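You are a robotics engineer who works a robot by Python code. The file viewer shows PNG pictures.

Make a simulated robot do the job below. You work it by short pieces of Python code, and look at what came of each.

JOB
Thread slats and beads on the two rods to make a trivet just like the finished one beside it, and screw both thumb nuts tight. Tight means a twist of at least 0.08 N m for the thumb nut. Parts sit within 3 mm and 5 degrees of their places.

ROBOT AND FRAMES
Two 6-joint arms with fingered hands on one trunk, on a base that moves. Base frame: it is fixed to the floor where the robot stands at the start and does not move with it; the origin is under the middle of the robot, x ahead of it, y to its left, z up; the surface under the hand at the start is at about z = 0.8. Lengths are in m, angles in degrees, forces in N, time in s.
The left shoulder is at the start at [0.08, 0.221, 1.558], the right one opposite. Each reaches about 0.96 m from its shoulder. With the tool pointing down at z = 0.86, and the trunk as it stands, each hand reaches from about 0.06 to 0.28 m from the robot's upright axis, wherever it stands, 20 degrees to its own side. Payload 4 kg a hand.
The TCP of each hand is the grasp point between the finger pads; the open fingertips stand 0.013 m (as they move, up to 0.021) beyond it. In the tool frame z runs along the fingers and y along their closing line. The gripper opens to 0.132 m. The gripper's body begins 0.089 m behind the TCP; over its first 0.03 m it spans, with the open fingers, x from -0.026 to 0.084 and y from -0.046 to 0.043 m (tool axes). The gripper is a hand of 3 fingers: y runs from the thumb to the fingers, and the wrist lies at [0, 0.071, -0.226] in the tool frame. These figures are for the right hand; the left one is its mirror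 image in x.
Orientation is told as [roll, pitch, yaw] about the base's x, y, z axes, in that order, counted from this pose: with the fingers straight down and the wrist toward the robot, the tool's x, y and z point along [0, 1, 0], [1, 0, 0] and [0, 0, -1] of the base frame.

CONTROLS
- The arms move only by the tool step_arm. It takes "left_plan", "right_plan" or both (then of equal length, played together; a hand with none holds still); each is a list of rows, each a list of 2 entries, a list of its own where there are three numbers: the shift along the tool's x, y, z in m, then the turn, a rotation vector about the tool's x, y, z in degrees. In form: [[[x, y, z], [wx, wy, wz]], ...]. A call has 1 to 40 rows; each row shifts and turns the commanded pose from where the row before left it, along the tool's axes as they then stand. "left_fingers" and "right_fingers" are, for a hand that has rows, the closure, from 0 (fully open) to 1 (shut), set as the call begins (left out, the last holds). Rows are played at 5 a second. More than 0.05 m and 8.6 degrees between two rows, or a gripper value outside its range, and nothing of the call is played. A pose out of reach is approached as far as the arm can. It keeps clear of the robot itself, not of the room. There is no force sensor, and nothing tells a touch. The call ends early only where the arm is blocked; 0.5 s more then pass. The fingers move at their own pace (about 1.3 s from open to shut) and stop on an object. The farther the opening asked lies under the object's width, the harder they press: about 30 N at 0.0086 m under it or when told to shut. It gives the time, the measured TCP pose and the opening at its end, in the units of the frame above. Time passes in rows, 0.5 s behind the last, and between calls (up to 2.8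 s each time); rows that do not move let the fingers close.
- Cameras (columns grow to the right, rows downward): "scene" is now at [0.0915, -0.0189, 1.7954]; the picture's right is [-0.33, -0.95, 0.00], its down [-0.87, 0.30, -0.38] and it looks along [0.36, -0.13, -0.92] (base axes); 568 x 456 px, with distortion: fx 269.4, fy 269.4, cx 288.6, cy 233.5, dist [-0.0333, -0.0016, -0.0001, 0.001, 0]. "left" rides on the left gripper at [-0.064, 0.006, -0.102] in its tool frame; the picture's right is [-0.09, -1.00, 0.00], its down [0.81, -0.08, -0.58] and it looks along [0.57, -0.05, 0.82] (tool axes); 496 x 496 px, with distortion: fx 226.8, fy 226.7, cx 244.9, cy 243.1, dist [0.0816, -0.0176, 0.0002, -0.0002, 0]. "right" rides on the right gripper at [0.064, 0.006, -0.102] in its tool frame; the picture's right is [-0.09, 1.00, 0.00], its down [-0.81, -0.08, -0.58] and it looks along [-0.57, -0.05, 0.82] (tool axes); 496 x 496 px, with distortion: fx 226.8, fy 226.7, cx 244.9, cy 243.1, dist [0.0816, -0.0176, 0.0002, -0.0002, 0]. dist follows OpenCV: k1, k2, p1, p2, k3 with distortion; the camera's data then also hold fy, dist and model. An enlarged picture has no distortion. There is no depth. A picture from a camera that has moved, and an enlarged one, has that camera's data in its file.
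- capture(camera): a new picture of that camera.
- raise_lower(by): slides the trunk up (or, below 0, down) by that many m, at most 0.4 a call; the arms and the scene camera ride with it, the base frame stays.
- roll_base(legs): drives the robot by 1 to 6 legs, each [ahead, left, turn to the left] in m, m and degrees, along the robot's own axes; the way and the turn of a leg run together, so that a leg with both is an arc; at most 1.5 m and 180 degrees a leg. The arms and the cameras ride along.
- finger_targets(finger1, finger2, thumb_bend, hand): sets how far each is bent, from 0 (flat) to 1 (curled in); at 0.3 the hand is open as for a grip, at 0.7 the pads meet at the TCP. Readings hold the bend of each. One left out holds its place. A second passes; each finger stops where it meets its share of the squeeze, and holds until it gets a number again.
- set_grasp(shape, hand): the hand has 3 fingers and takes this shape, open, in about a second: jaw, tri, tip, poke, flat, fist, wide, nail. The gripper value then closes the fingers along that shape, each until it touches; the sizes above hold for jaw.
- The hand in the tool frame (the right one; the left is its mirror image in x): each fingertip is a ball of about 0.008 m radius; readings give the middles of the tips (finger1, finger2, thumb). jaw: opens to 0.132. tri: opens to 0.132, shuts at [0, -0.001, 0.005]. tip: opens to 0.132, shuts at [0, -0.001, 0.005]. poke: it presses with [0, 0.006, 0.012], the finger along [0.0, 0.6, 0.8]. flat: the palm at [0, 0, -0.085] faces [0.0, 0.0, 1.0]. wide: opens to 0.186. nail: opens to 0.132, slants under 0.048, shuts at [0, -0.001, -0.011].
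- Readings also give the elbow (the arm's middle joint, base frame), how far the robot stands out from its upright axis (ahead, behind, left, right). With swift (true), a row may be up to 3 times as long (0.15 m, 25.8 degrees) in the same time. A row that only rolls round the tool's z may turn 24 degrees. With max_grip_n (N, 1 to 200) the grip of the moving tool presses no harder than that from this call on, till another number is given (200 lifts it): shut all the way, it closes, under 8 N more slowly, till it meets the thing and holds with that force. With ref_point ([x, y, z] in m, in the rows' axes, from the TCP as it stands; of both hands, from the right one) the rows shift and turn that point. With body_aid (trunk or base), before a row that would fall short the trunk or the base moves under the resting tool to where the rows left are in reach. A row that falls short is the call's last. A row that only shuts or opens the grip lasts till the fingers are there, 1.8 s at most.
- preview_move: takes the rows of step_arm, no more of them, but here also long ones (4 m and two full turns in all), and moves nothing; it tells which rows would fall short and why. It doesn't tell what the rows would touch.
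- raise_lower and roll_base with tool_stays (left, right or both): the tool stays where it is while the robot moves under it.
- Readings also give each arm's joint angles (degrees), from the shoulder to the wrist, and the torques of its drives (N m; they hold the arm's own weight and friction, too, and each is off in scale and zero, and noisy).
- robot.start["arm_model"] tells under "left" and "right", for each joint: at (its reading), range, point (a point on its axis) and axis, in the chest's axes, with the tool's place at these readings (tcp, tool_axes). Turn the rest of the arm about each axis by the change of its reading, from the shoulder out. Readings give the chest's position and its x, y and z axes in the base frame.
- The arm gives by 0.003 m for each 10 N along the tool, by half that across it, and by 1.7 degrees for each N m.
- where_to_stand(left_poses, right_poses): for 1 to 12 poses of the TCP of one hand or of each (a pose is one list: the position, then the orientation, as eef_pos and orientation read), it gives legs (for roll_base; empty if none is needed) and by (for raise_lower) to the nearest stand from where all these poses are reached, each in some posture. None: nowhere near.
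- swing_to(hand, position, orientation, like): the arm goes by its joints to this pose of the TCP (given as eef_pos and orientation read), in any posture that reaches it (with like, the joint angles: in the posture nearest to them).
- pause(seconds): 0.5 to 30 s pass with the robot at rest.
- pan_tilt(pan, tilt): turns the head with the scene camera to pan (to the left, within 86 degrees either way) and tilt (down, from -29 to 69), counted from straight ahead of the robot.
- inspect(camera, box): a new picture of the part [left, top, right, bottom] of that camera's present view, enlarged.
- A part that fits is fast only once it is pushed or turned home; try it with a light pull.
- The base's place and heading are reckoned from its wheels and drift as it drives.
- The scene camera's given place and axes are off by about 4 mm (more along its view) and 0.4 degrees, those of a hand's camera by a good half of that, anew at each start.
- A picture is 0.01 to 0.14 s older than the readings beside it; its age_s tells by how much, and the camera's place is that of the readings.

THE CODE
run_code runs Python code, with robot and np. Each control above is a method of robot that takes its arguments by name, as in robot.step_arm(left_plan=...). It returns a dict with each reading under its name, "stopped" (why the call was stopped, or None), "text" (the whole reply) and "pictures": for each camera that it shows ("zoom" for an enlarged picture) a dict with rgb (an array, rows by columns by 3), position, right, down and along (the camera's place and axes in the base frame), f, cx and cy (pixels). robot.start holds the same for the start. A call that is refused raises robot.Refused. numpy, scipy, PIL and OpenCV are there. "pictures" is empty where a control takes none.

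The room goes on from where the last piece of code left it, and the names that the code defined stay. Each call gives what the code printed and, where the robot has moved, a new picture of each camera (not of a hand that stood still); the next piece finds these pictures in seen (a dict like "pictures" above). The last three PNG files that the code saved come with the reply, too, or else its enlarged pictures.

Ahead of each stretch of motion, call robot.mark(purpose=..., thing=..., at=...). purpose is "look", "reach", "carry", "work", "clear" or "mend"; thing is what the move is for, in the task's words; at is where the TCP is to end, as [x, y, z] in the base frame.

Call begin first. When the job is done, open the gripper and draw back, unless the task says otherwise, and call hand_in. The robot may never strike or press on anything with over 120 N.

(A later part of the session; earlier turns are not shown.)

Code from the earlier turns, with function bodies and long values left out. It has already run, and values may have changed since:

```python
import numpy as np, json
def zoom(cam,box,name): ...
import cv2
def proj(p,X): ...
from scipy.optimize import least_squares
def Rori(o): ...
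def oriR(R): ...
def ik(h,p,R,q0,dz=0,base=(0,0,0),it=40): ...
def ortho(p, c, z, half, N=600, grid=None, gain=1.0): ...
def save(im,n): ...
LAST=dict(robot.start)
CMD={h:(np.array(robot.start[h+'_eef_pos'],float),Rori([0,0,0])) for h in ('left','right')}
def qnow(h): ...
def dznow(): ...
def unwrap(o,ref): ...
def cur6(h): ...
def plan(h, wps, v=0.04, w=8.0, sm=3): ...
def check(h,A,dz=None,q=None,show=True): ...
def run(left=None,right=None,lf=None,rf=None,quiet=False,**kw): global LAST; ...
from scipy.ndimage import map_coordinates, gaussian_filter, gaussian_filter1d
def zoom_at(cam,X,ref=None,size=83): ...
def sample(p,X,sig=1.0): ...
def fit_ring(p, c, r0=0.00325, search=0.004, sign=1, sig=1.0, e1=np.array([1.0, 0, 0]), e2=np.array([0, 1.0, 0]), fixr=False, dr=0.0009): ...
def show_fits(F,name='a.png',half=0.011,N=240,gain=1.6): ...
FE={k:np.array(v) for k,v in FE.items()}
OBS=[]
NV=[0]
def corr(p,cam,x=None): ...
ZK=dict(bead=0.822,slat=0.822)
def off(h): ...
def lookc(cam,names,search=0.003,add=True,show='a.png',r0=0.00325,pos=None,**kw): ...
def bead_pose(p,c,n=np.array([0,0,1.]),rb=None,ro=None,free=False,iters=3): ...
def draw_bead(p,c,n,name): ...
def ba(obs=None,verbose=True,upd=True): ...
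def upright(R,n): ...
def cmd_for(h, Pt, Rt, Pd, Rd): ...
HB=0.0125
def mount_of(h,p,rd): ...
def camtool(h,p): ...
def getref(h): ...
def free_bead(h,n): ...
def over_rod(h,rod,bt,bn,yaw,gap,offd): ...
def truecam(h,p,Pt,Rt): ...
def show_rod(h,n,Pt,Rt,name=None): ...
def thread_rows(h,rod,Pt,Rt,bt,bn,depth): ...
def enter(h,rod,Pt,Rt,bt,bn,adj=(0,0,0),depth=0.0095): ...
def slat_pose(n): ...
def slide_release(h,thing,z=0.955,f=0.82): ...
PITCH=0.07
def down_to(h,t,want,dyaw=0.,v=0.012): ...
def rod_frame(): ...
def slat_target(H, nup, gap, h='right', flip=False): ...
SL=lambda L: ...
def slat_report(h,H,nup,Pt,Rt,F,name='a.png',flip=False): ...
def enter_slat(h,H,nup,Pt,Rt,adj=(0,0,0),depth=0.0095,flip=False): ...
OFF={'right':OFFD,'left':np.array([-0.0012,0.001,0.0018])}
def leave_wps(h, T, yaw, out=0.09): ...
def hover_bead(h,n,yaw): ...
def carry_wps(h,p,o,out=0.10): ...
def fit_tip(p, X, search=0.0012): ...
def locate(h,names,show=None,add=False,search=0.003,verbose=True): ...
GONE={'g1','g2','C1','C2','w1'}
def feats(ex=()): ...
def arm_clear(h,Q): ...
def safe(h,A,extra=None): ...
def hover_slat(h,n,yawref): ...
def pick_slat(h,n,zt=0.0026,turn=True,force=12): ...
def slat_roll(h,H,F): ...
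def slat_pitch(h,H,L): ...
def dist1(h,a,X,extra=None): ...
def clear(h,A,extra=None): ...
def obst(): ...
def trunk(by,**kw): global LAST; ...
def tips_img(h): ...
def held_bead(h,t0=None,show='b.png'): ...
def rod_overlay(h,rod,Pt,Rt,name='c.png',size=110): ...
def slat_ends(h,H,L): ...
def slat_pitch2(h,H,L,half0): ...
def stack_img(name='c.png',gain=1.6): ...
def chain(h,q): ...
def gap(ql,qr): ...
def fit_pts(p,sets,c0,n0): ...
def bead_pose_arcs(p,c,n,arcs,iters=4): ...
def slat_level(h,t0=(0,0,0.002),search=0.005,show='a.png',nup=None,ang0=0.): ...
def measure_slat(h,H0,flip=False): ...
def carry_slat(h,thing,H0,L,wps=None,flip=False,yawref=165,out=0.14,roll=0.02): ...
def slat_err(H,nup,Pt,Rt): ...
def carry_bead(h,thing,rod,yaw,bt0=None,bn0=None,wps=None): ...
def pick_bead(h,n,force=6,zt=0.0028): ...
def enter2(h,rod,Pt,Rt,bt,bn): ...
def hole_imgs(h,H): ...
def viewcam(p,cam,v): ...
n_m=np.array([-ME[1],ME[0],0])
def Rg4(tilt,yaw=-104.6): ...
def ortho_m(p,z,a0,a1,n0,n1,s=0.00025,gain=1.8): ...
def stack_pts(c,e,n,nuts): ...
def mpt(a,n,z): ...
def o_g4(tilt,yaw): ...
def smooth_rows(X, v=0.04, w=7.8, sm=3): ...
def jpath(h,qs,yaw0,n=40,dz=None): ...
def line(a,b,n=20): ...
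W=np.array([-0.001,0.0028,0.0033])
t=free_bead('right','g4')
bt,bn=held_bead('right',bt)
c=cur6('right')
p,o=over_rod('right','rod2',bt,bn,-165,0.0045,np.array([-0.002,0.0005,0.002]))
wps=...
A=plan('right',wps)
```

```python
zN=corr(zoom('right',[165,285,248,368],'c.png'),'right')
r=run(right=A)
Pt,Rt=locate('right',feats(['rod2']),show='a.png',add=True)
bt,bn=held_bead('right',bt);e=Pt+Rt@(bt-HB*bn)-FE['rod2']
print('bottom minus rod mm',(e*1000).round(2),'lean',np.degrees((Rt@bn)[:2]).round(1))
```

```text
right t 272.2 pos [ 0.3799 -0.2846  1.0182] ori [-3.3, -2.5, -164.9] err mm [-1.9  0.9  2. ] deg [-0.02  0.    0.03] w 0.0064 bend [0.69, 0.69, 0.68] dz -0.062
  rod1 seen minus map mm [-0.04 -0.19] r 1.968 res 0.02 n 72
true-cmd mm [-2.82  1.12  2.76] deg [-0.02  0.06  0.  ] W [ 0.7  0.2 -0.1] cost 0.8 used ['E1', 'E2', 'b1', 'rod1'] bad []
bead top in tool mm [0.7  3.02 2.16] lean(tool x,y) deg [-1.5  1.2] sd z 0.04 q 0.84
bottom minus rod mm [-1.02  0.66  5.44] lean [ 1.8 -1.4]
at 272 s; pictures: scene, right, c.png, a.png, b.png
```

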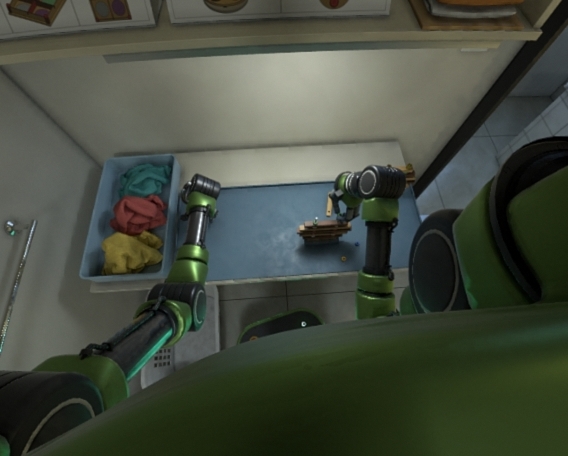

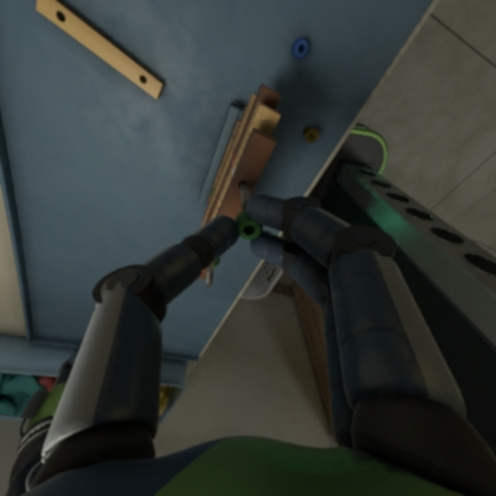

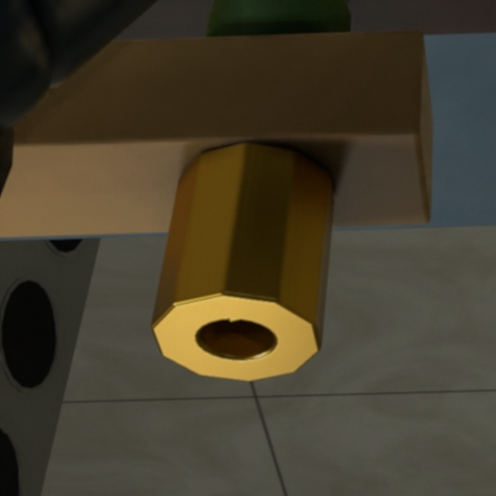

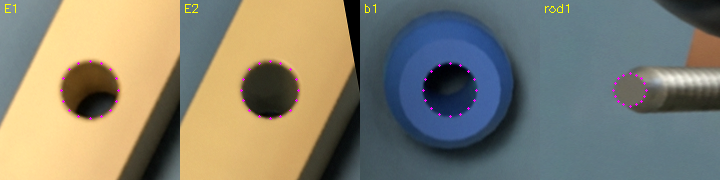

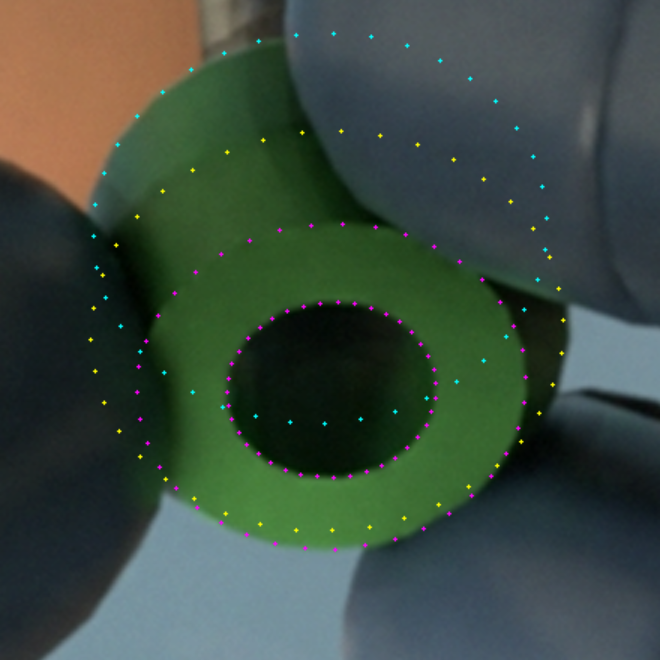

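```python
enter2('right','rod2',Pt,Rt,bt,bn)
```

```text
right t 273.8 pos [ 0.3789 -0.2865  1.0032] ori [-1.3, -1.2, -165.0] err mm [-3.5 -0.7  1.9] deg [-0.2  -0.01 -0.01] w 0.0052 bend [0.69, 0.68, 0.68] dz -0.062
[0.3, 3.55, 0.04, 7.87, 0.38, 0.33, -0.03]
at 274 s; pictures: scene, right, b.png
```

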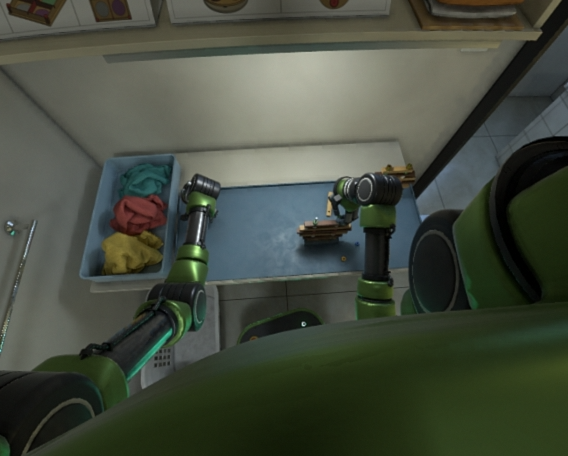

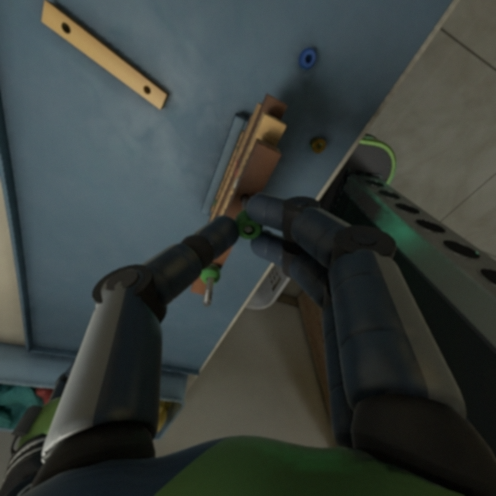

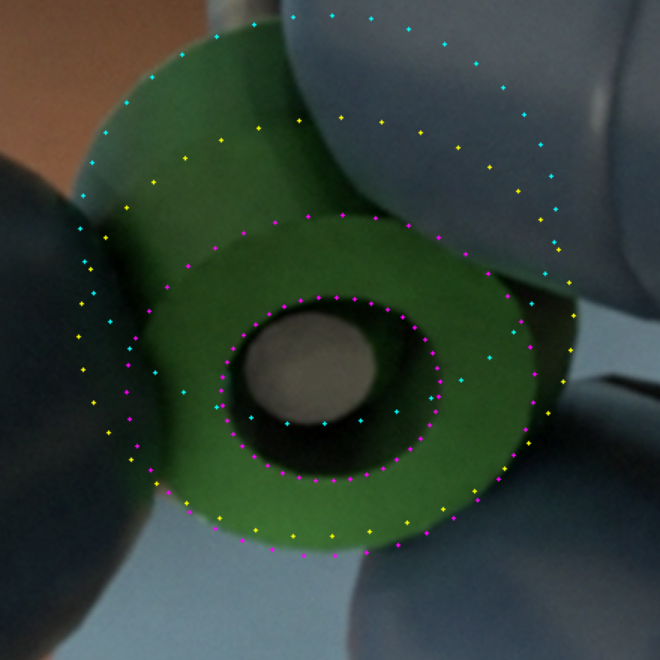

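```python
slide_release('right','green bead',z=0.9765,f=0.8)
z1=zoom('right',[170,140,320,290],'c.png')
T,Th,yawE=hover_slat('right','E',60);yaw=yawE-4;print(T,yawE)
c=cur6('right');dz=dznow()
s0=np.r_[c[0]+0.015,c[1]-0.005,1.05,0,0,-158];qa,ea=ik('right',s0[:3],Rori(s0[3:]),qnow('right'),dz)
s1=np.r_[Th[:2]+[0.012,0.0],0.93,0,0,yaw];qb,eb=ik('right',s1[:3],Rori(s1[3:]),[5,20,70,-35,-105,-70],dz);print(qa,ea,qb,eb)
J=jpath('right',[qa,qb],-158);print(J[::4].round(3))
s2=np.r_[Th,0,0,yaw]
X=np.vstack([line(c,np.r_[c[0],c[1],1.035,c[3:]]),line(np.r_[c[0],c[1],1.035,c[3:]],J[0]),J,line(J[-1],s2+[0,0,0.02,0,0,0]),line(s2+[0,0,0.02,0,0,0],s2)])
vv=np.r_[np.full(len(X)-20,0.04),np.full(20,0.015)]
AG=smooth_rows(X,vv,w=8.4);print(len(AG))
Q,E=check('right',AG);out=clear('right',AG);arm_clear('right',Q)
```

```text
right t 276.1 pos [ 0.3797 -0.2858  0.9781] ori [-1.3, -1.2, -165.0] err mm [-2.7 -0.   1.6] deg [-0.2  -0.01 -0.01] w 0.0254 bend [0.62, 0.62, 0.62] dz -0.062
[ 0.5104 -0.3366  0.8234] 63.42762424892081
[ 20.854  -11.5922 134.6002  25.9333 -91.2744 145.2187] 6.041505990864045e-08 [   6.5443   15.7954   82.18    -39.102  -111.4436  -76.3539] 2.016413758164985e-08
[[   0.397   -0.291    1.05    -0.      -0.    -158.   ]
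 [   0.417   -0.341    1.032   13.726   -9.722 -142.074]
 [   0.443   -0.381    1.025   22.01   -22.647 -125.676]
 [   0.476   -0.407    1.023   23.384  -36.298 -106.38 ]
 [   0.511   -0.416    1.019   15.254  -47.334  -80.1  ]
 [   0.543   -0.412    1.009   -2.237  -51.032  -45.548]
 [   0.565   -0.397    0.992  -17.953  -45.047  -12.538]
 [   0.574   -0.377    0.97   -23.433  -32.992   11.795]
 [   0.567   -0.358    0.949  -20.191  -19.314   30.397]
 [   0.546   -0.344    0.934  -10.59    -6.982   47.023]]
36
right n 36 maxerr 0.0000 qmin [   7.  -18.   69.  -38. -111.  -73.] qmax [ 20.  15. 134.  24. -79. 149.] end [   7.   15.   69.  -37. -100.  -67.]
 clearance rod2 [-3, -3, -3, 15, 26, 29, 41, 58, 70, 83, 85, 83, 83, 84, 85, 85, 85, 86, 88, 92, 95, 96, 94, 94, 94, 95, 93, 87, 82, 77, 72, 67, 62, 57, 54, 54, 54]
 clearance stack [2, 9, 30, 57, 67, 62, 60, 62, 70, 83, 96, 103, 105, 105, 105, 104, 102, 102, 102, 102, 104, 106, 107, 107, 107, 108, 101, 94, 87, 82, 80, 77, 66, 52, 49, 48, 48]
 forearm clearance {'rod1': 46, 'rod2': 45, 'model': 170, 'stack': 76, 'basket': 484}
at 276 s; pictures: scene, right, c.png
```

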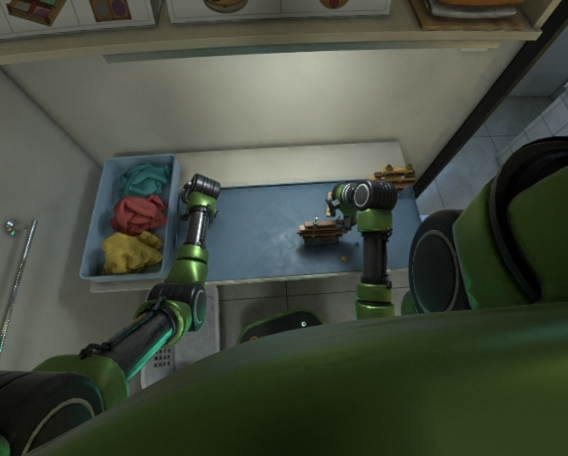

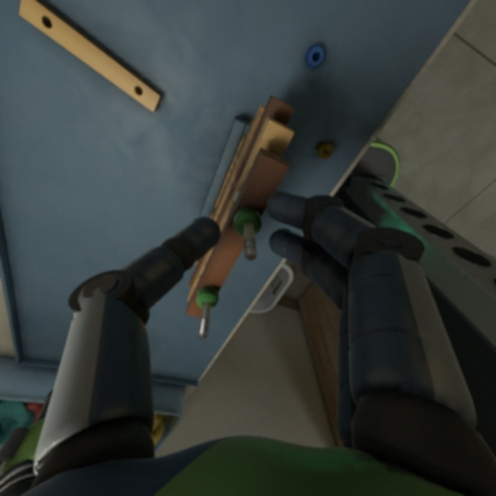

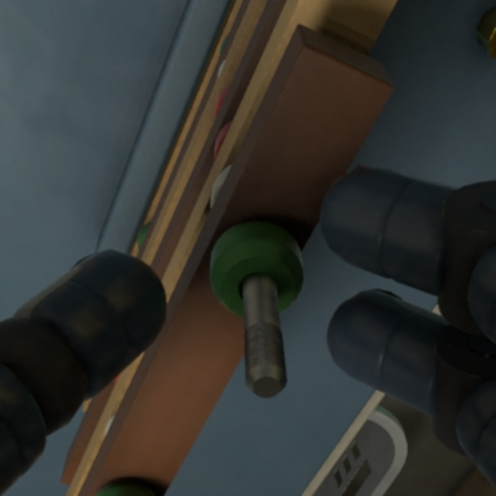

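```python
Pt,Rt=locate('right',['E1','E2','b1','rod1'],add=True);v=NV[0]
FE['n2']=np.array([0.289,-0.297,0.8245]);ZK['n2']=0.8245
p=corr(zoom_at('right',FE['n2'],getref('right')),'right');f=fit_ring(p,FE['n2'],r0=0.0035,search=0.006);f.update(name='n2',cam='right',view=v);print(f['c'],f['r'],f['res']);FF=[f];FE['n2']=f['c'].copy()
F=lookc('scene',['E1','E2','n2','b1'],show=None,search=0.004);FF+=F
show_fits(FF,'a.png')
if f['res']<0.12:OBS.append(f)
ba();print(FE['n2'],FE['rod1'],FE['rod2'])
robot.mark(purpose='reach',thing='short light slat',at=T.tolist())
r=run(right=AG)
H,F=slat_level('right',(0,0,0.025),ang0=-4,show='b.png')
```

```text
rod1 seen minus map mm [-0.22 -0.42] r 1.955 res 0.02 n 72
true-cmd mm [-3.17  0.73  2.2 ] deg [-0.2   0.01 -0.03] W [0.7 0.4 0.4] cost 1.2 used ['E1', 'E2', 'b1', 'rod1'] bad []
[ 0.2923 -0.3007  0.8245] 0.003646367321695956 0.1921825055630148
scene E1 [ 0.4791 -0.3209  0.8208] d [0.09 0.24] r 3.188 res 0.12 n 72 
scene E2 [ 0.5429 -0.3515  0.8208] d [1.28 0.94] r 1.814 res 0.09 n 72 
scene n2 [ 0.2889 -0.2996  0.8245] d [-3.31  1.06] r 3.332 res 0.07 n 72 
scene b1 [ 0.3266 -0.371   0.82  ] d [0.01 0.28] r 3.063 res 0.07 n 72 
cost 52.7 n 225
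left [ 1.42 -0.65  0.58] [-0.05 -0.01  0.03] sd [0.52 0.76 0.94] [0.05 0.06 0.07]
right [ 0.86 -1.34 -1.7 ] [-0.06  0.05  0.16] sd [0.47 0.76 0.94] [0.03 0.05 0.06]
scene [ 2.14 -2.3  -0.7 ] [-0.23  0.18 -0.41] sd [0.92 0.91 1.48] [0.04 0.05 0.07]
{'bead': np.float64(0.8201), 'n2': np.float64(0.834), 'rod': np.float64(0.9991), 'slat': np.float64(0.8209)} [0.0012 0.0002 0.0011 0.0012] rodr 0.0019935253472474087 pitch 0.06998902145246982
big [('E2', 48, np.float64(6.5))]
 view 40 left [0.07 0.82 0.46] [-0.01 -0.03  0.05]
 view 41 left [ 0.1  -0.17  0.58] [-0.05 -0.05 -0.05]
 view 43 right [-0.23 -0.88  0.43] [-0.01 -0.01 -0.04]
 view 44 right [-0.69 -0.84  0.55] [ 0.02 -0.   -0.02]
 view 45 right [ 0.33 -0.26 -0.03] [-0.12  0.01 -0.05]
 view 46 right [ 0.42  0.24 -0.17] [ 0.   -0.02 -0.03]
 view 47 right [0.46 0.54 0.26] [ 0.02  0.03 -0.05]
 view 48 scene [ 0.05 -0.09 -0.12] [-0.01  0.   -0.02]
[ 0.2866 -0.2973  0.834 ] [ 0.3943 -0.2185  0.9991] [ 0.3767 -0.2862  0.9991]
right t 283.6 pos [ 0.509  -0.3369  0.8455] ori [0.1, 0.1, 59.2] err mm [-2.7  0.3  1.7] deg [-0.03  0.14 -0.23] w 0.0255 bend [0.62, 0.62, 0.62] dz -0.062
holes in tool mm [38.   -1.43 20.27] [-31.87   2.81  20.03] ang -3.48 r [2.875 3.339] res [0.03, 0.03]
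at 284 s; pictures: scene, right, a.png, b.png
```

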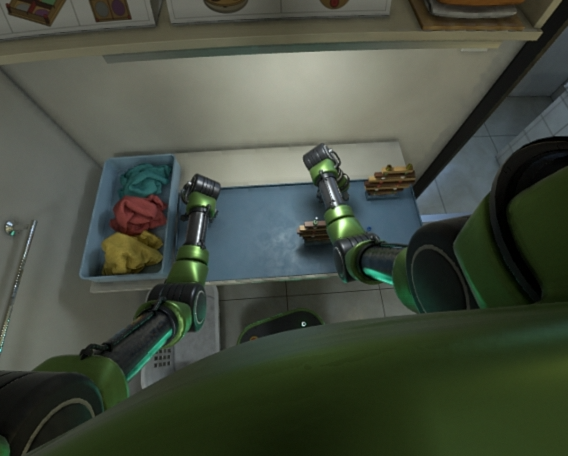

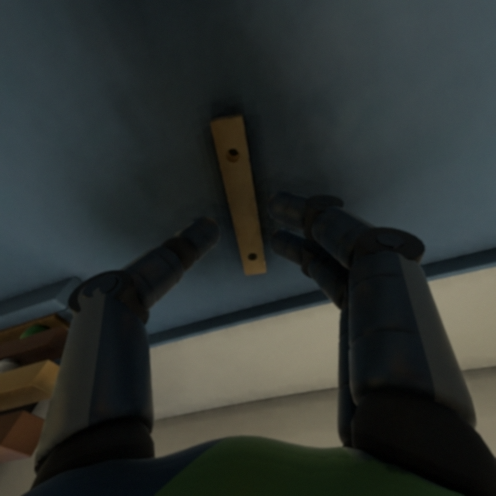

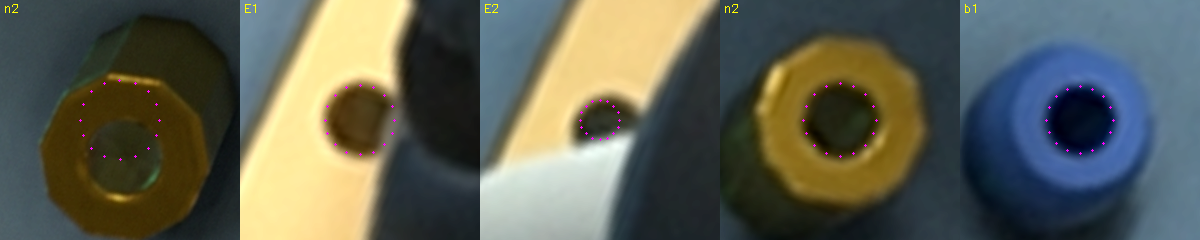

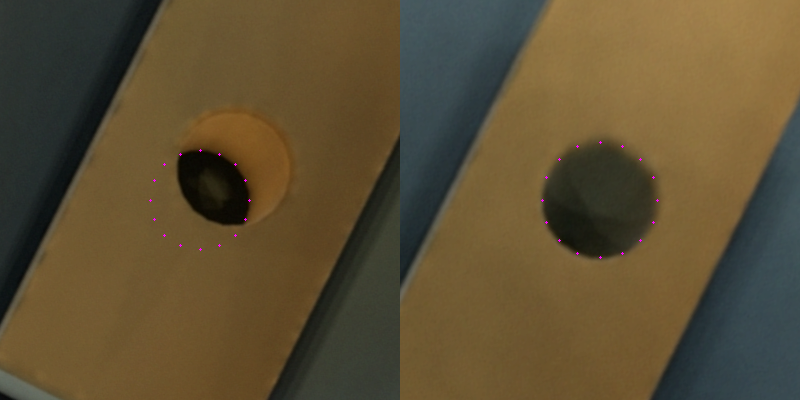

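```python
import inspect as _i
ref=getref('right'); save(ref['rgb'],'b.png')
```

```text
at 284 s; pictures: b.png
```

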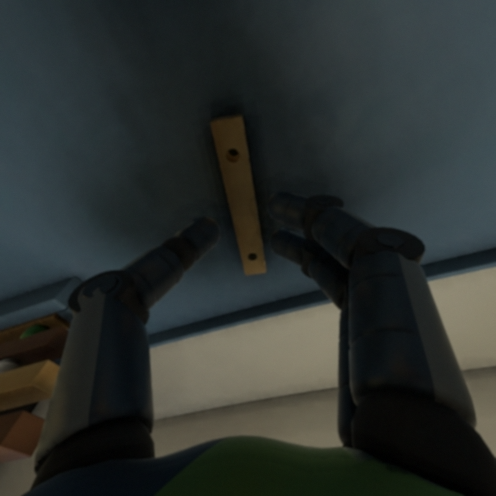

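```python
h='right';ref=getref(h);P,R=camtool(h,ref)
print(P, {k:FE[k] for k in FE if k not in GONE})
T=[]
for t in [(0.035,-0.001,0.024),(-0.035,0.003,0.024)]:
    X=P+R@np.array(t);p=corr(zoom_at(h,X,ref),h)
    T.append(ortho(p,X,X[2],0.014,560,0.002,2.5)); print(X)
save(np.hstack(T),'a.png')
```

```text
[ 0.5106 -0.3366  0.8463] {'E1': array([ 0.479 , -0.3213,  0.8209]), 'E2': array([ 0.5416, -0.3526,  0.8209]), 'b1': array([ 0.3265, -0.3715,  0.8201]), 'b2': array([ 0.3689, -0.4395,  0.8201]), 'rod1': array([ 0.3943, -0.2185,  0.9991]), 'rod2': array([ 0.3767, -0.2862,  0.9991]), 'n2': array([ 0.2866, -0.2973,  0.834 ])}
[ 0.4799 -0.3195  0.8224]
[ 0.5421 -0.3519  0.8222]
at 284 s; pictures: a.png
```

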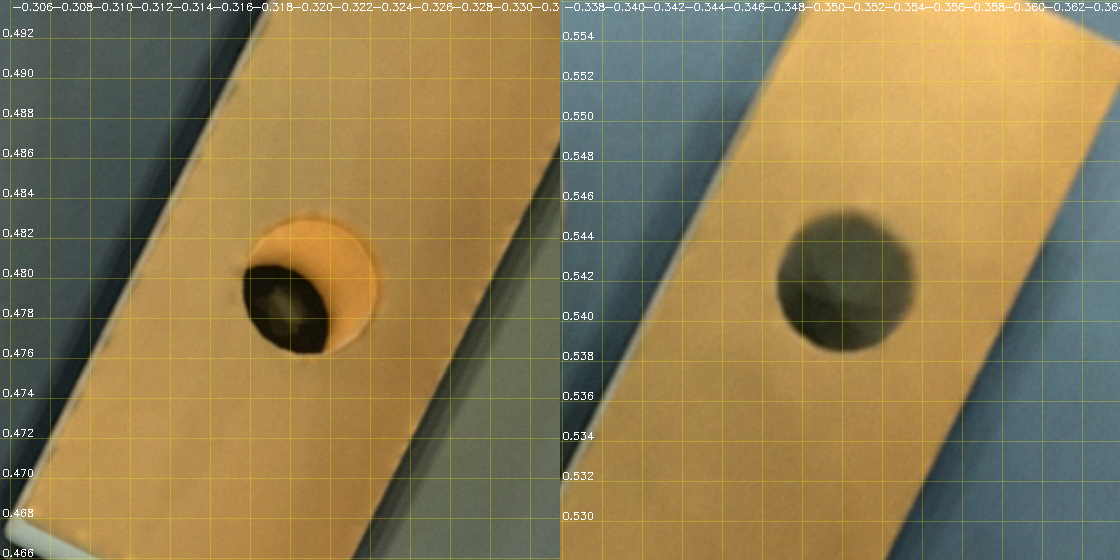

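```python
def fit_ring2(p,c,r0=0.0035,search=0.002,sig=1.2,e1=np.array([1.,0,0]),e2=np.array([0,1.,0])):
    c=np.array(c,float);th=np.linspace(0,2*np.pi,72,endpoint=False);U=np.cos(th)[:,None]*e1+np.sin(th)[:,None]*e2
    if search>0:
        g=np.arange(-search,search+1e-9,0.00012);G=c+g[:,None,None]*e1+g[None,:,None]*e2
        I=lambda r:sample(p,G[:,:,None,:]+r*U,sig)
        d=np.linalg.norm(I(r0+0.00022)-I(r0-0.00022),axis=-1);sc=np.log(d+1.5).mean(-1)
        i,j=np.unravel_index(sc.argmax(),sc.shape);c=G[i,j]
    r=r0
    for it in range(3):
        rr=r+np.arange(-0.0004,0.0004+1e-9,0.00001)
        I=sample(p,c+rr[None,:,None]*U[:,None,:],sig)
        g=np.linalg.norm(gaussian_filter1d(I,7,axis=1,order=1,mode='nearest'),axis=2);k=g.argmax(1);s=g.max(1);re=rr[k]
        ok=(k>4)&(k<len(rr)-5)
        pts=np.c_[re*np.cos(th),re*np.sin(th)][ok]
        f=least_squares(lambda x:(np.hypot(pts[:,0]-x[0],pts[:,1]-x[1])-x[2])*1000,[0,0,r],loss='cauchy',f_scale=0.08)
        c=c+f.x[0]*e1+f.x[1]*e2;r=f.x[2]
    return dict(c=c,r=r,res=float(np.median(np.abs(f.fun))),n=int(ok.sum()),p=p,uv=proj(p,c),e1=e1,e2=e2)
def slat_level(h,t0=(0,0,0.002),search=0.004,show='a.png',nup=None,ang0=0.):
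    ref=getref(h);P,R=camtool(h,ref);F=[];ax=np.array([np.cos(np.radians(ang0)),np.sin(np.radians(ang0)),0])
    for s in(1,-1):
        X=P+R@(np.array(t0)+s*PITCH/2*ax);p=corr(zoom_at(h,X,ref),h)
        F.append(fit_ring2(p,X,r0=0.0035,search=search,sig=1.2))
    o=ref['position'];n=np.array([0,0,1.]) if nup is None else R@nup
    D=[(f['c']-o)/-((f['c']-o)@n) for f in F];k=PITCH/np.linalg.norm(D[0]-D[1]);H=[R.T@(o+k*d-P) for d in D]
    rr=[f['r']*np.linalg.norm(k*d)/np.linalg.norm(f['c']-o) for f,d in zip(F,D)]
    print('holes in tool mm',(H[0]*1000).round(2),(H[1]*1000).round(2),'ang %.2f'%np.degrees(np.arctan2(H[0][1]-H[1][1],H[0][0]-H[1][0])),'r',(np.array(rr)*1000).round(3),'res',[round(f['res'],2) for f in F])
    if show:show_fits(F,show,half=0.012,N=400,gain=2.2)
    return np.array(H),F
H,F=slat_level('right',(0,0.001,0.024),search=0.002,ang0=-3.5)
```

```text
holes in tool mm [34.41 -2.53 24.7 ] [-35.4    2.68  24.46] ang -4.27 r [3.356 3.457] res [0.02, 0.04]
at 284 s; pictures: a.png
```

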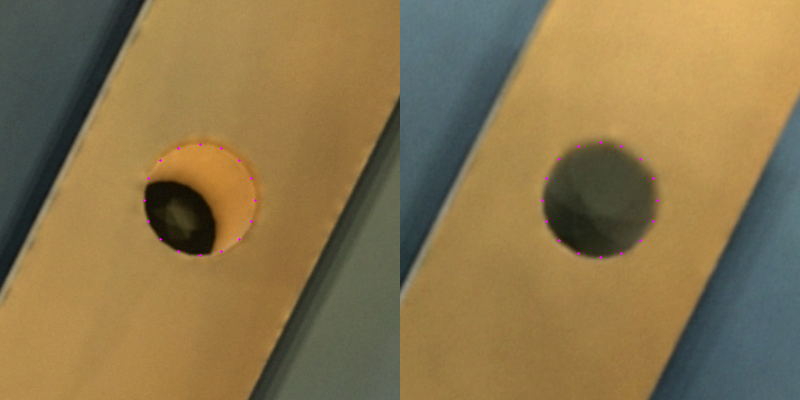

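```python
h='right'
r=run(**{h:down_to(h,H.mean(0),(0,-0.0003,0.0026),0)},quiet=True);tq=LAST[h+'_joint torques'];print(tq)
H,F=slat_level(h,(0,0,0.003),search=0.003,ang0=-4.2)
```

```text
[0.32, 12.49, -0.27, 7.32, -0.4, -0.39, -0.01]
holes in tool mm [34.49 -2.03  2.55] [-35.32   3.18   2.29] ang -4.26 r [3.369 3.454] res [0.02, 0.02]
at 285 s; pictures: scene, right, a.png
```

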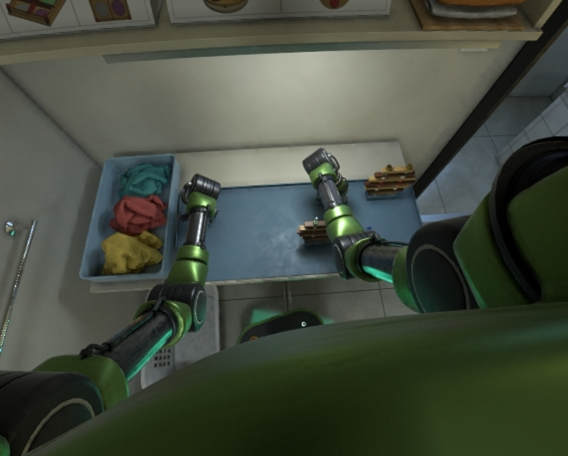

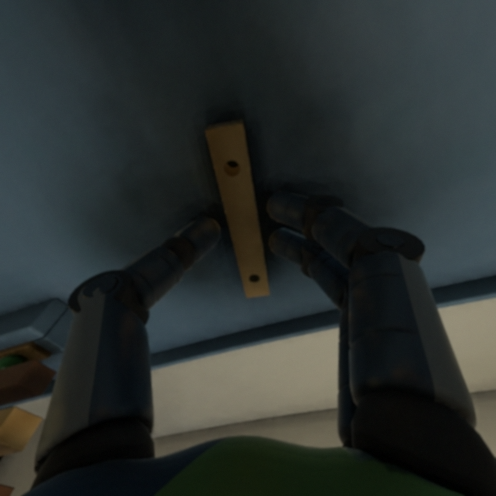

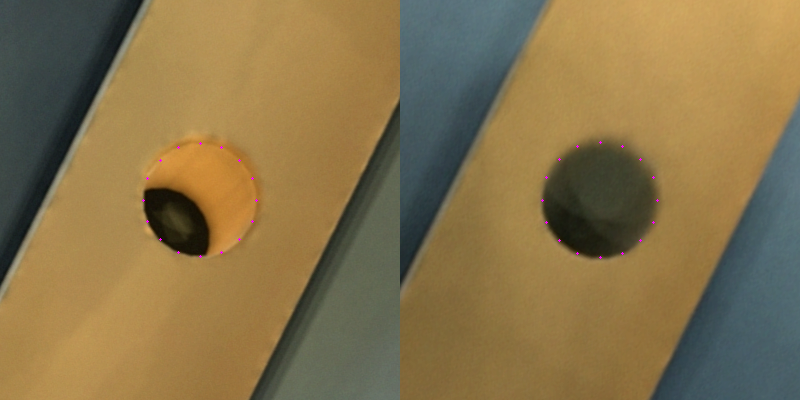

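```python
r=run(**{h:np.array([cur6(h)]),'rf':1.0},max_grip_n=12);print(tq,LAST[h+'_joint torques'],LAST[h+'_fingertips'])
GONE.update(['E1','E2']);H,F=slat_level(h,(0,0,0.0025),search=0.004,ang0=-3);HE=H.copy()
print(sorted(FE), np.round(qnow('right'),1))
```

```text
right t 286.2 pos [ 0.5096 -0.3368  0.8241] ori [0.0, 0.1, 59.2] err mm [-2.8  0.3  2.3] deg [-0.09  0.05 -0.23] w 0.0112 bend [0.67, 0.67, 0.66] dz -0.062
[0.32, 12.49, -0.27, 7.32, -0.4, -0.39, -0.01] [0.62, 11.74, 0.04, 7.53, -0.44, -0.46, -0.03] [[0.0117, 0.0127, 0.005], [-0.012, 0.0144, 0.0054], [-0.0003, -0.0139, 0.0035]]
holes in tool mm [34.6  -0.71  2.35] [-35.38   0.78   2.15] ang -1.22 r [3.391 3.458] res [0.03, 0.04]
['A1', 'A2', 'B1', 'B2', 'C1', 'C2', 'D1', 'D2', 'E1', 'E2', 'F1', 'F2', 'b1', 'b2', 'g1', 'g2', 'g3', 'g4', 'n2', 'r1', 'r2', 'r3', 'r4', 'rod1', 'rod2', 'w1', 'w2', 'w3', 'w4'] [  6.7  15.3  65.3 -36.3 -97.6 -65.3]
at 286 s; pictures: scene, right, a.png
```

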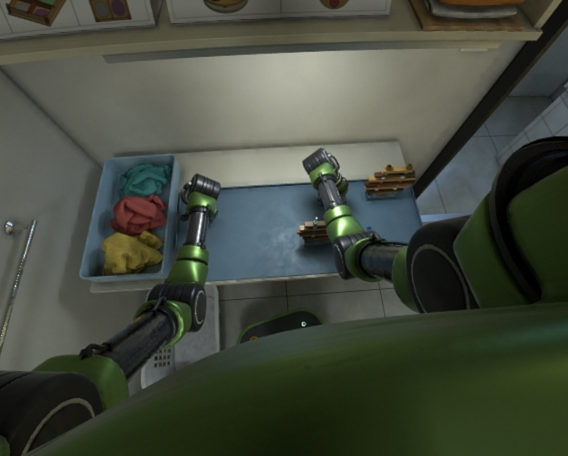

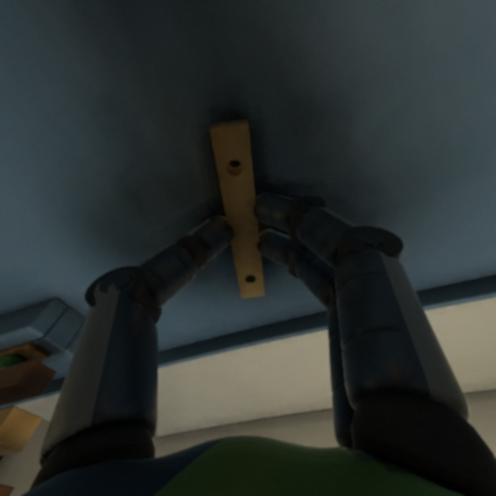

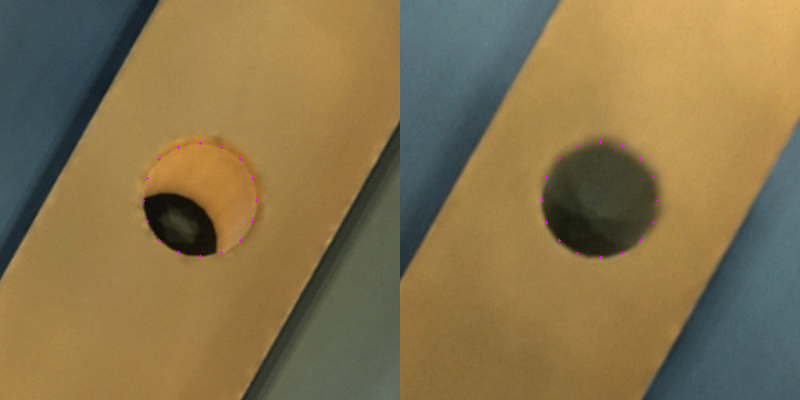

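```python
FE['n2']=np.array([0.289,-0.2996,0.8245])
def feats(ex=()): return [n for n in FE if n not in GONE and n not in ex and n[0]!='n']
n0=np.array([0,0.02,-1.]);n0/=np.linalg.norm(n0)
Pd,Rd=slat_target(HE,n0,0.0055);o=unwrap(oriR(Rd),165);p=Pd-OFF[h];print(p,o)
c=cur6(h)
wpsE=lambda p,o:[(c[:3]+[0,0,0.022],None,0.012),([c[0]+0.002,c[1]+0.002,c[2]+0.08],c[3:]+[0,0,18]),([0.495,-0.305,1.035],[0,0,135]),(p+[0,0,0.024],o,0.035),(p,o,0.01)]
A=plan(h,wpsE(p,o));print(len(A));safe(h,A,SL(0.104))
```

```text
[ 0.3868 -0.2534  1.0178] [  0.1869  -1.1418 164.1692]
20
right n 20 maxerr 0.0000 qmin [   3.  -18.   64.  -40. -100. -169.] qmax [  7.  16. 136.  -8. -78. -65.] end [   3.  -18.  134.   -8.  -78. -168.]
 clearance rod1 [74, 74, 74, 74, 74, 76, 79, 84, 85, 78, 72, 71, 73, 64, 49, 29, 22, 15, 7, 1, 0]
 clearance rod2 [54, 54, 54, 55, 56, 54, 50, 49, 54, 65, 73, 67, 64, 57, 37, 26, 21, 15, 7, 1, 0]
 forearm clearance {'rod1': 37, 'rod2': 36, 'model': 162, 'stack': 66, 'basket': 477}
at 286 s; pictures: none, as the robot has not moved
```

```python
Pt,Rt,H,nup=carry_slat('right','short light slat',HE,0.104,wps=wpsE)
```

```text
right n 20 maxerr 0.0000 qmin [   3.  -18.   64.  -40. -100. -169.] qmax [  7.  16. 136.  -8. -78. -65.] end [   3.  -18.  134.   -8.  -78. -168.]
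 clearance rod1 [74, 74, 74, 74, 74, 76, 79, 84, 85, 78, 72, 71, 73, 64, 49, 29, 22, 15, 7, 1, 0]
 clearance rod2 [54, 54, 54, 55, 56, 54, 50, 49, 54, 65, 73, 67, 64, 57, 37, 26, 21, 15, 7, 1, 0]
 forearm clearance {'rod1': 37, 'rod2': 36, 'model': 162, 'stack': 66, 'basket': 477}
right t 290.8 pos [ 0.3843 -0.2505  1.0192] ori [-0.1, -1.2, 164.1] err mm [-2.5  2.9  1.4] deg [ 0.29 -0.02 -0.08] w 0.0112 bend [0.67, 0.66, 0.66] dz -0.062
true-cmd mm [-3.35  2.42  1.19] deg [0.29 0.14 0.01] W [0. 0. 0.] cost 0.0 used [] bad []
holes in tool mm [33.77 -0.78  3.95] [-36.22   0.48   3.76] ang -1.03 r [3.605 3.494] res [0.02, 0.05]
moved in grip mm [[-0.83, -0.07, 1.6], [-0.84, -0.31, 1.6]]
hole bottom offset mm 0.3 -0.45 score 3.9
rod2 hole bottom minus tip mm [-1.63  2.57  3.35]
rod1 hole bottom minus tip mm [-1.4   2.56  3.63]
at 291 s; pictures: scene, right, a.png
```

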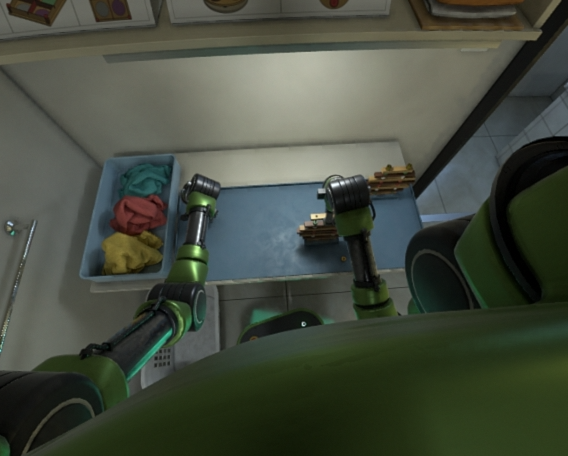

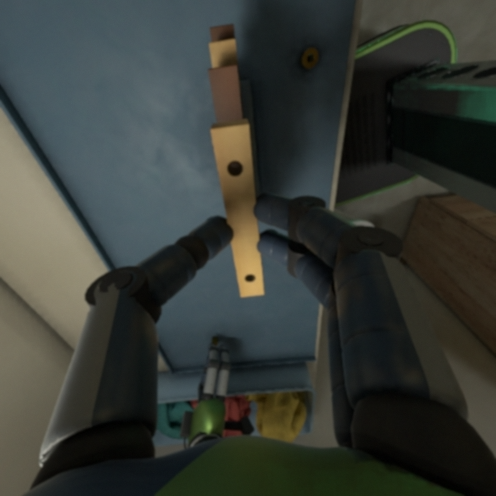

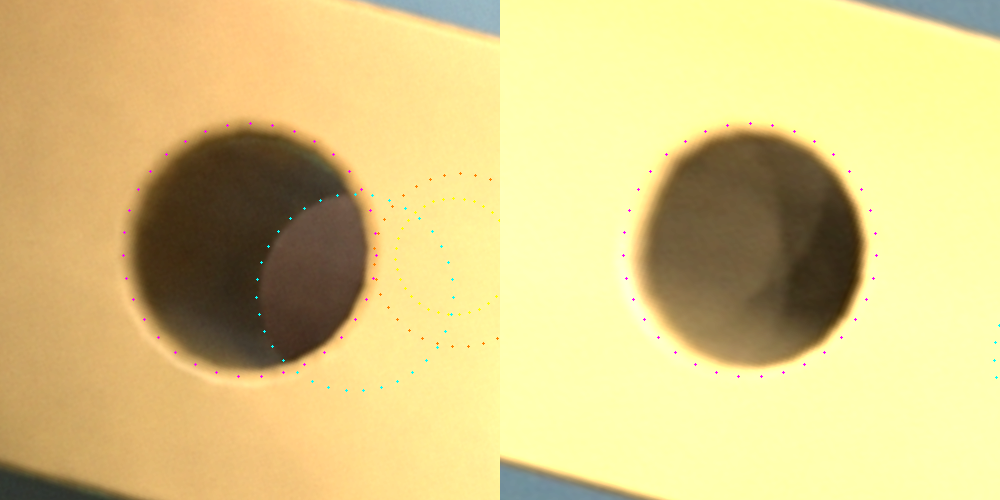

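```python
for cam in ['scene','left']:
    ref=robot.capture(camera=cam)['pictures'][cam];print(cam,proj(ref,rod_frame()[0]))
save(robot.capture(camera='left')['pictures']['left']['rgb'],'b.png')
p=zoom_at('scene',rod_frame()[0]);save(p['rgb'],'a.png')
```

```text
scene [329.2901 217.3916]
left [ 533014.1082 -176194.9309]
at 291 s; pictures: b.png, a.png
```

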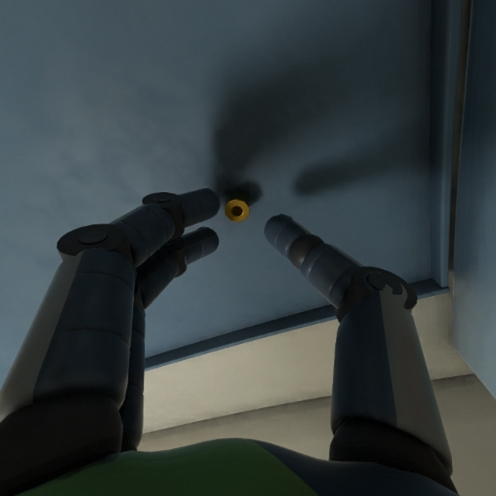

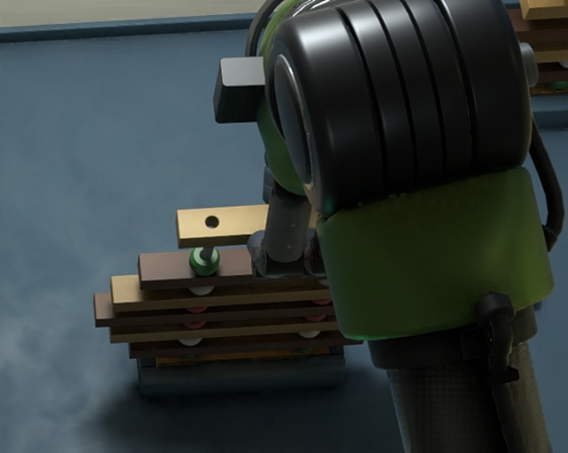

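```python
for hl in (0.0518,0.052,0.0522):
    H2=slat_pitch2(h,H,0.104,{1:hl,-1:hl})
ps=corr(zoom_at('scene',FE['rod1'],getref('scene'),),'scene')
ref=getref('scene');u,v=proj(ref,FE['rod1']);ps=corr(robot.inspect(camera='scene',box=[int(u-24),int(v-19),int(u+24),int(v+19)])['pictures']['zoom'],'scene')
im=ps['rgb'].copy();im=cv2.resize(im,None,fx=2,fy=2,interpolation=cv2.INTER_CUBIC)
def dots(im,p,C,r,col,k=2,n=24):
    for t in np.linspace(0,6.283,n,endpoint=False):
        u=(proj(p,C+r*np.array([np.cos(t),np.sin(t),0]))+.5)*k;cv2.circle(im,(int(u[0]),int(u[1])),1,col,-1)
dots(im,ps,Pt+Rt@H[1],0.0035,(255,0,255));dots(im,ps,FE['rod1'],0.002,(255,255,0));dots(im,ps,np.r_[FE['rod1'][:2],0.973],0.0033,(0,255,255))
save(im,'a.png')
```

```text
ends {1: 0.05220000000000013, -1: 0.051480000000000095} {1: 0.0518, -1: 0.0518} holes [[34.6, -0.58, 1.2], [-35.36, 0.53, 2.87]] pitch deg -1.37
ends {1: 0.05220000000000013, -1: 0.051480000000000095} {1: 0.052, -1: 0.052} holes [[34.43, -0.62, 1.75], [-35.56, 0.52, 3.07]] pitch deg -1.08
ends {1: 0.05220000000000013, -1: 0.051480000000000095} {1: 0.0522, -1: 0.0522} holes [[34.27, -0.66, 2.29], [-35.74, 0.5, 3.26]] pitch deg -0.80
at 291 s; pictures: a.png
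```

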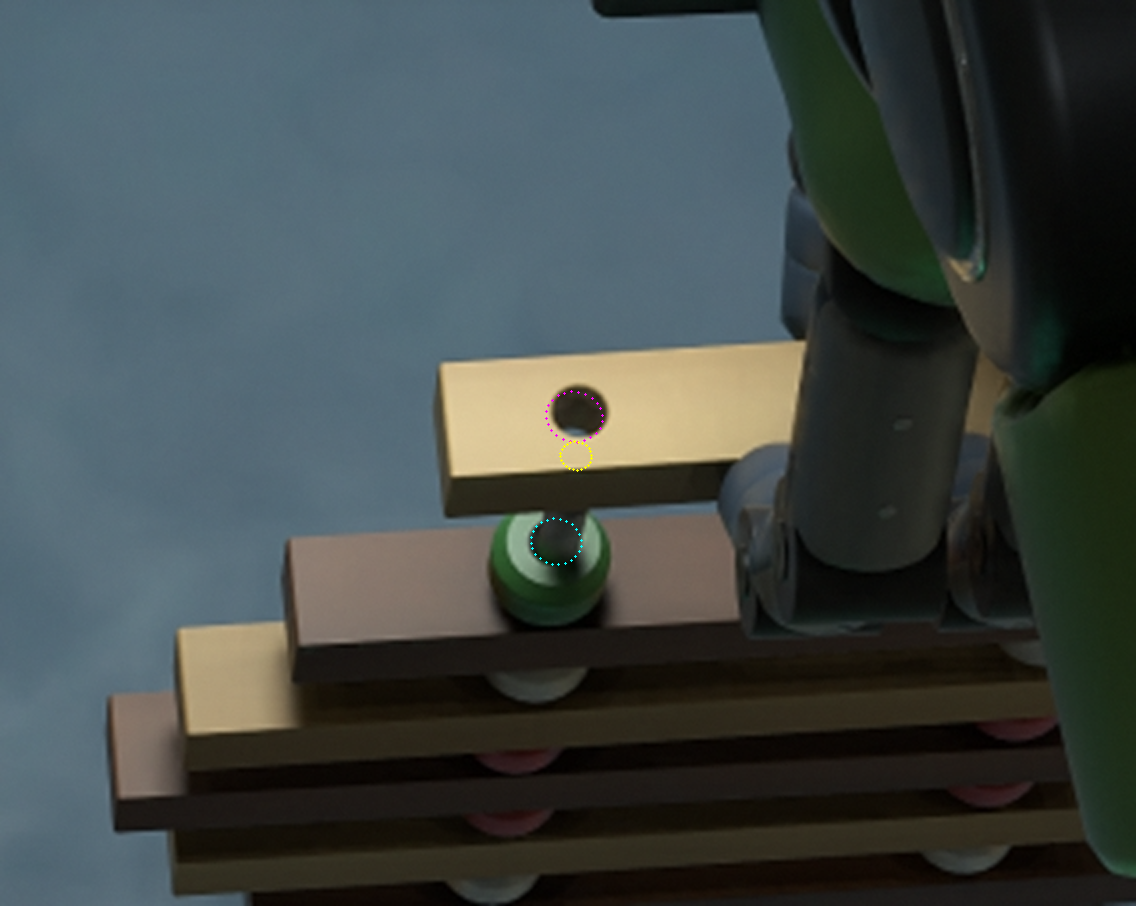

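```python
H=slat_pitch2(h,H,0.104,{1:0.052,-1:0.052})
ex=(H[0]-H[1])/PITCH;nup=nup-ex*(ex@nup);nup/=np.linalg.norm(nup)
Xf=Pt+Rt@H[1];f=fit_ring2(ps,Xf,search=0.002);print('scene minus est',(f['c']-Xf)*1000,f['r'],f['res'])
print(slat_err(H,nup,Pt,Rt)*1000)
Pt2=Pt+0.6*(f['c']-Xf)
Pd,Rd=slat_target(H,nup,0.0025);p,o=cmd_for(h,Pt2,Rt,Pd,Rd);print((p-CMD[h][0])*1000,o)
A=plan(h,[(p,o,0.002)],w=2,sm=2);check(h,A)
r=run(**{h:A})
Pt,Rt=locate(h,feats(['rod1','rod2']))
Hn,F=slat_level(h,H.mean(0),search=0.002,show=None,nup=nup,ang0=-1);H=slat_pitch2(h,Hn,0.104,{1:0.052,-1:0.052})
slat_report(h,H,nup,Pt,Rt,F)
def scene_z(X,k=24):
    ref=getref('scene');u,v=proj(ref,X);kk=int(k*0.8);return corr(robot.inspect(camera='scene',box=[int(u-k),int(v-kk),int(u+k),int(v+kk)])['pictures']['zoom'],'scene')
ps=scene_z(FE['rod1']);Xf=Pt+Rt@H[1];f=fit_ring2(ps,Xf,search=0.002);print('scene minus est',(f['c']-Xf)*1000,f['r'],f['res'])
```

```text
ends {1: 0.05220000000000013, -1: 0.051480000000000095} {1: 0.052, -1: 0.052} holes [[34.43, -0.62, 1.75], [-35.56, 0.52, 3.07]] pitch deg -1.08
scene minus est [ 0.4542 -0.0832  0.    ] 0.003545020308483838 0.02507258282238422
[[-1.9734  1.7379  5.5487]
 [-1.6625  1.7098  4.3229]]
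[ 1.6751 -1.9784 -2.4432] [ -0.8036  -1.9301 164.4411]
right n 3 maxerr 0.0000 qmin [   4.  -18.  133.   -8.  -78. -170.] qmax [   5.  -18.  134.   -6.  -78. -169.] end [   5.  -18.  133.   -6.  -78. -170.]
right t 291.8 pos [ 0.3864 -0.2528  1.0162] ori [-0.7, -1.9, 164.5] err mm [-2.1  2.5  0.9] deg [-0.11 -0.    0.06] w 0.0112 bend [0.67, 0.66, 0.66] dz -0.062
true-cmd mm [-2.4   2.08  0.79] deg [-0.13  0.06  0.19] W [0. 0. 0.] cost 0.0 used [] bad []
holes in tool mm [33.96 -1.08  2.58] [-36.01   0.61   3.91] ang -1.39 r [3.568 3.479] res [0.02, 0.04]
ends {1: 0.05210000000000008, -1: 0.05160000000000003} {1: 0.052, -1: 0.052} holes [[34.39, -0.98, 1.16], [-35.57, 0.64, 3.45]] pitch deg -1.88
rod2 hole bottom minus tip mm [ 1.17 -0.53  2.92]
rod1 hole bottom minus tip mm [ 0.47 -0.3   1.49]
scene minus est [ 0.4683 -0.3038  0.    ] 0.003531269555736891 0.0296260555639452
at 292 s; pictures: scene, a.png
```

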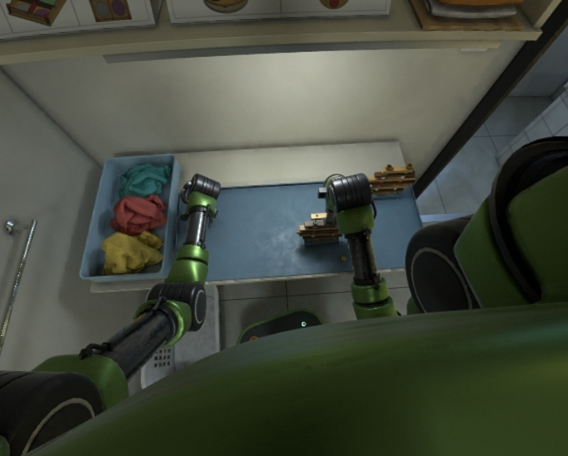

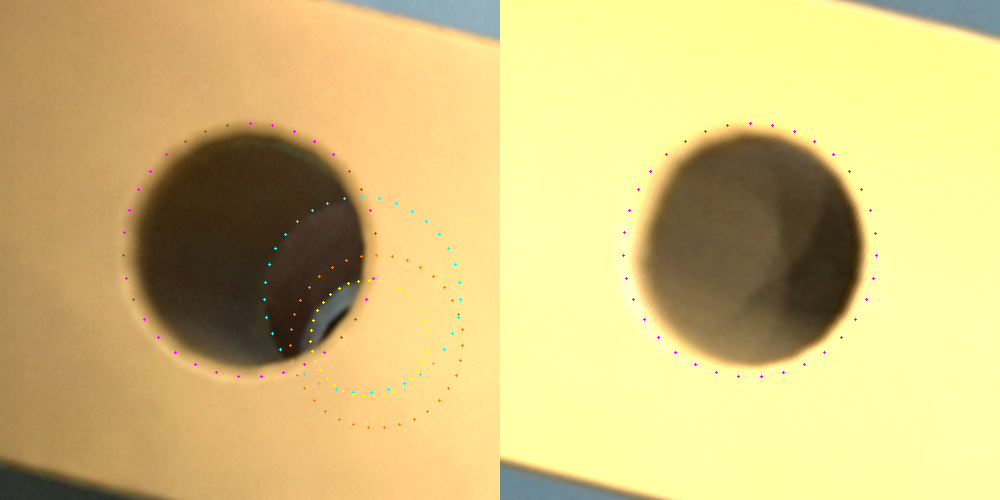

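```python
ref=getref(h);P,R=camtool(h,ref)
X=P+R@(H[0]+[0.001,0.0005,0.004]);u,v=proj(ref,X)
ims=[robot.inspect(camera=h,box=[int(u-20),int(v-20),int(u+21),int(v+21)])['pictures']['zoom'] for i in range(1)]
pz=truecam(h,corr(ims[0],h),Pt,Rt)
im=ortho(pz,FE['rod2'],FE['rod2'][2],0.008,800,0.001,3.5)
for r_,col in((0.002,(255,255,0)),):
    for t in np.linspace(0,6.283,36):cv2.circle(im,(int(400+r_/0.016*800*np.cos(t)),int(400+r_/0.016*800*np.sin(t))),1,col,-1)
save(im,'a.png')
im=cv2.resize(ps['rgb'],None,fx=2,fy=2,interpolation=cv2.INTER_CUBIC)
dots(im,ps,FE['rod1'],0.002,(255,255,0));dots(im,ps,np.r_[FE['rod1'][:2],0.973],0.0033,(0,255,255));dots(im,ps,np.r_[FE['rod1'][:2],0.998],0.00285,(255,128,0))
save(im,'b.png')
```

```text
at 292 s; pictures: a.png, b.png
```

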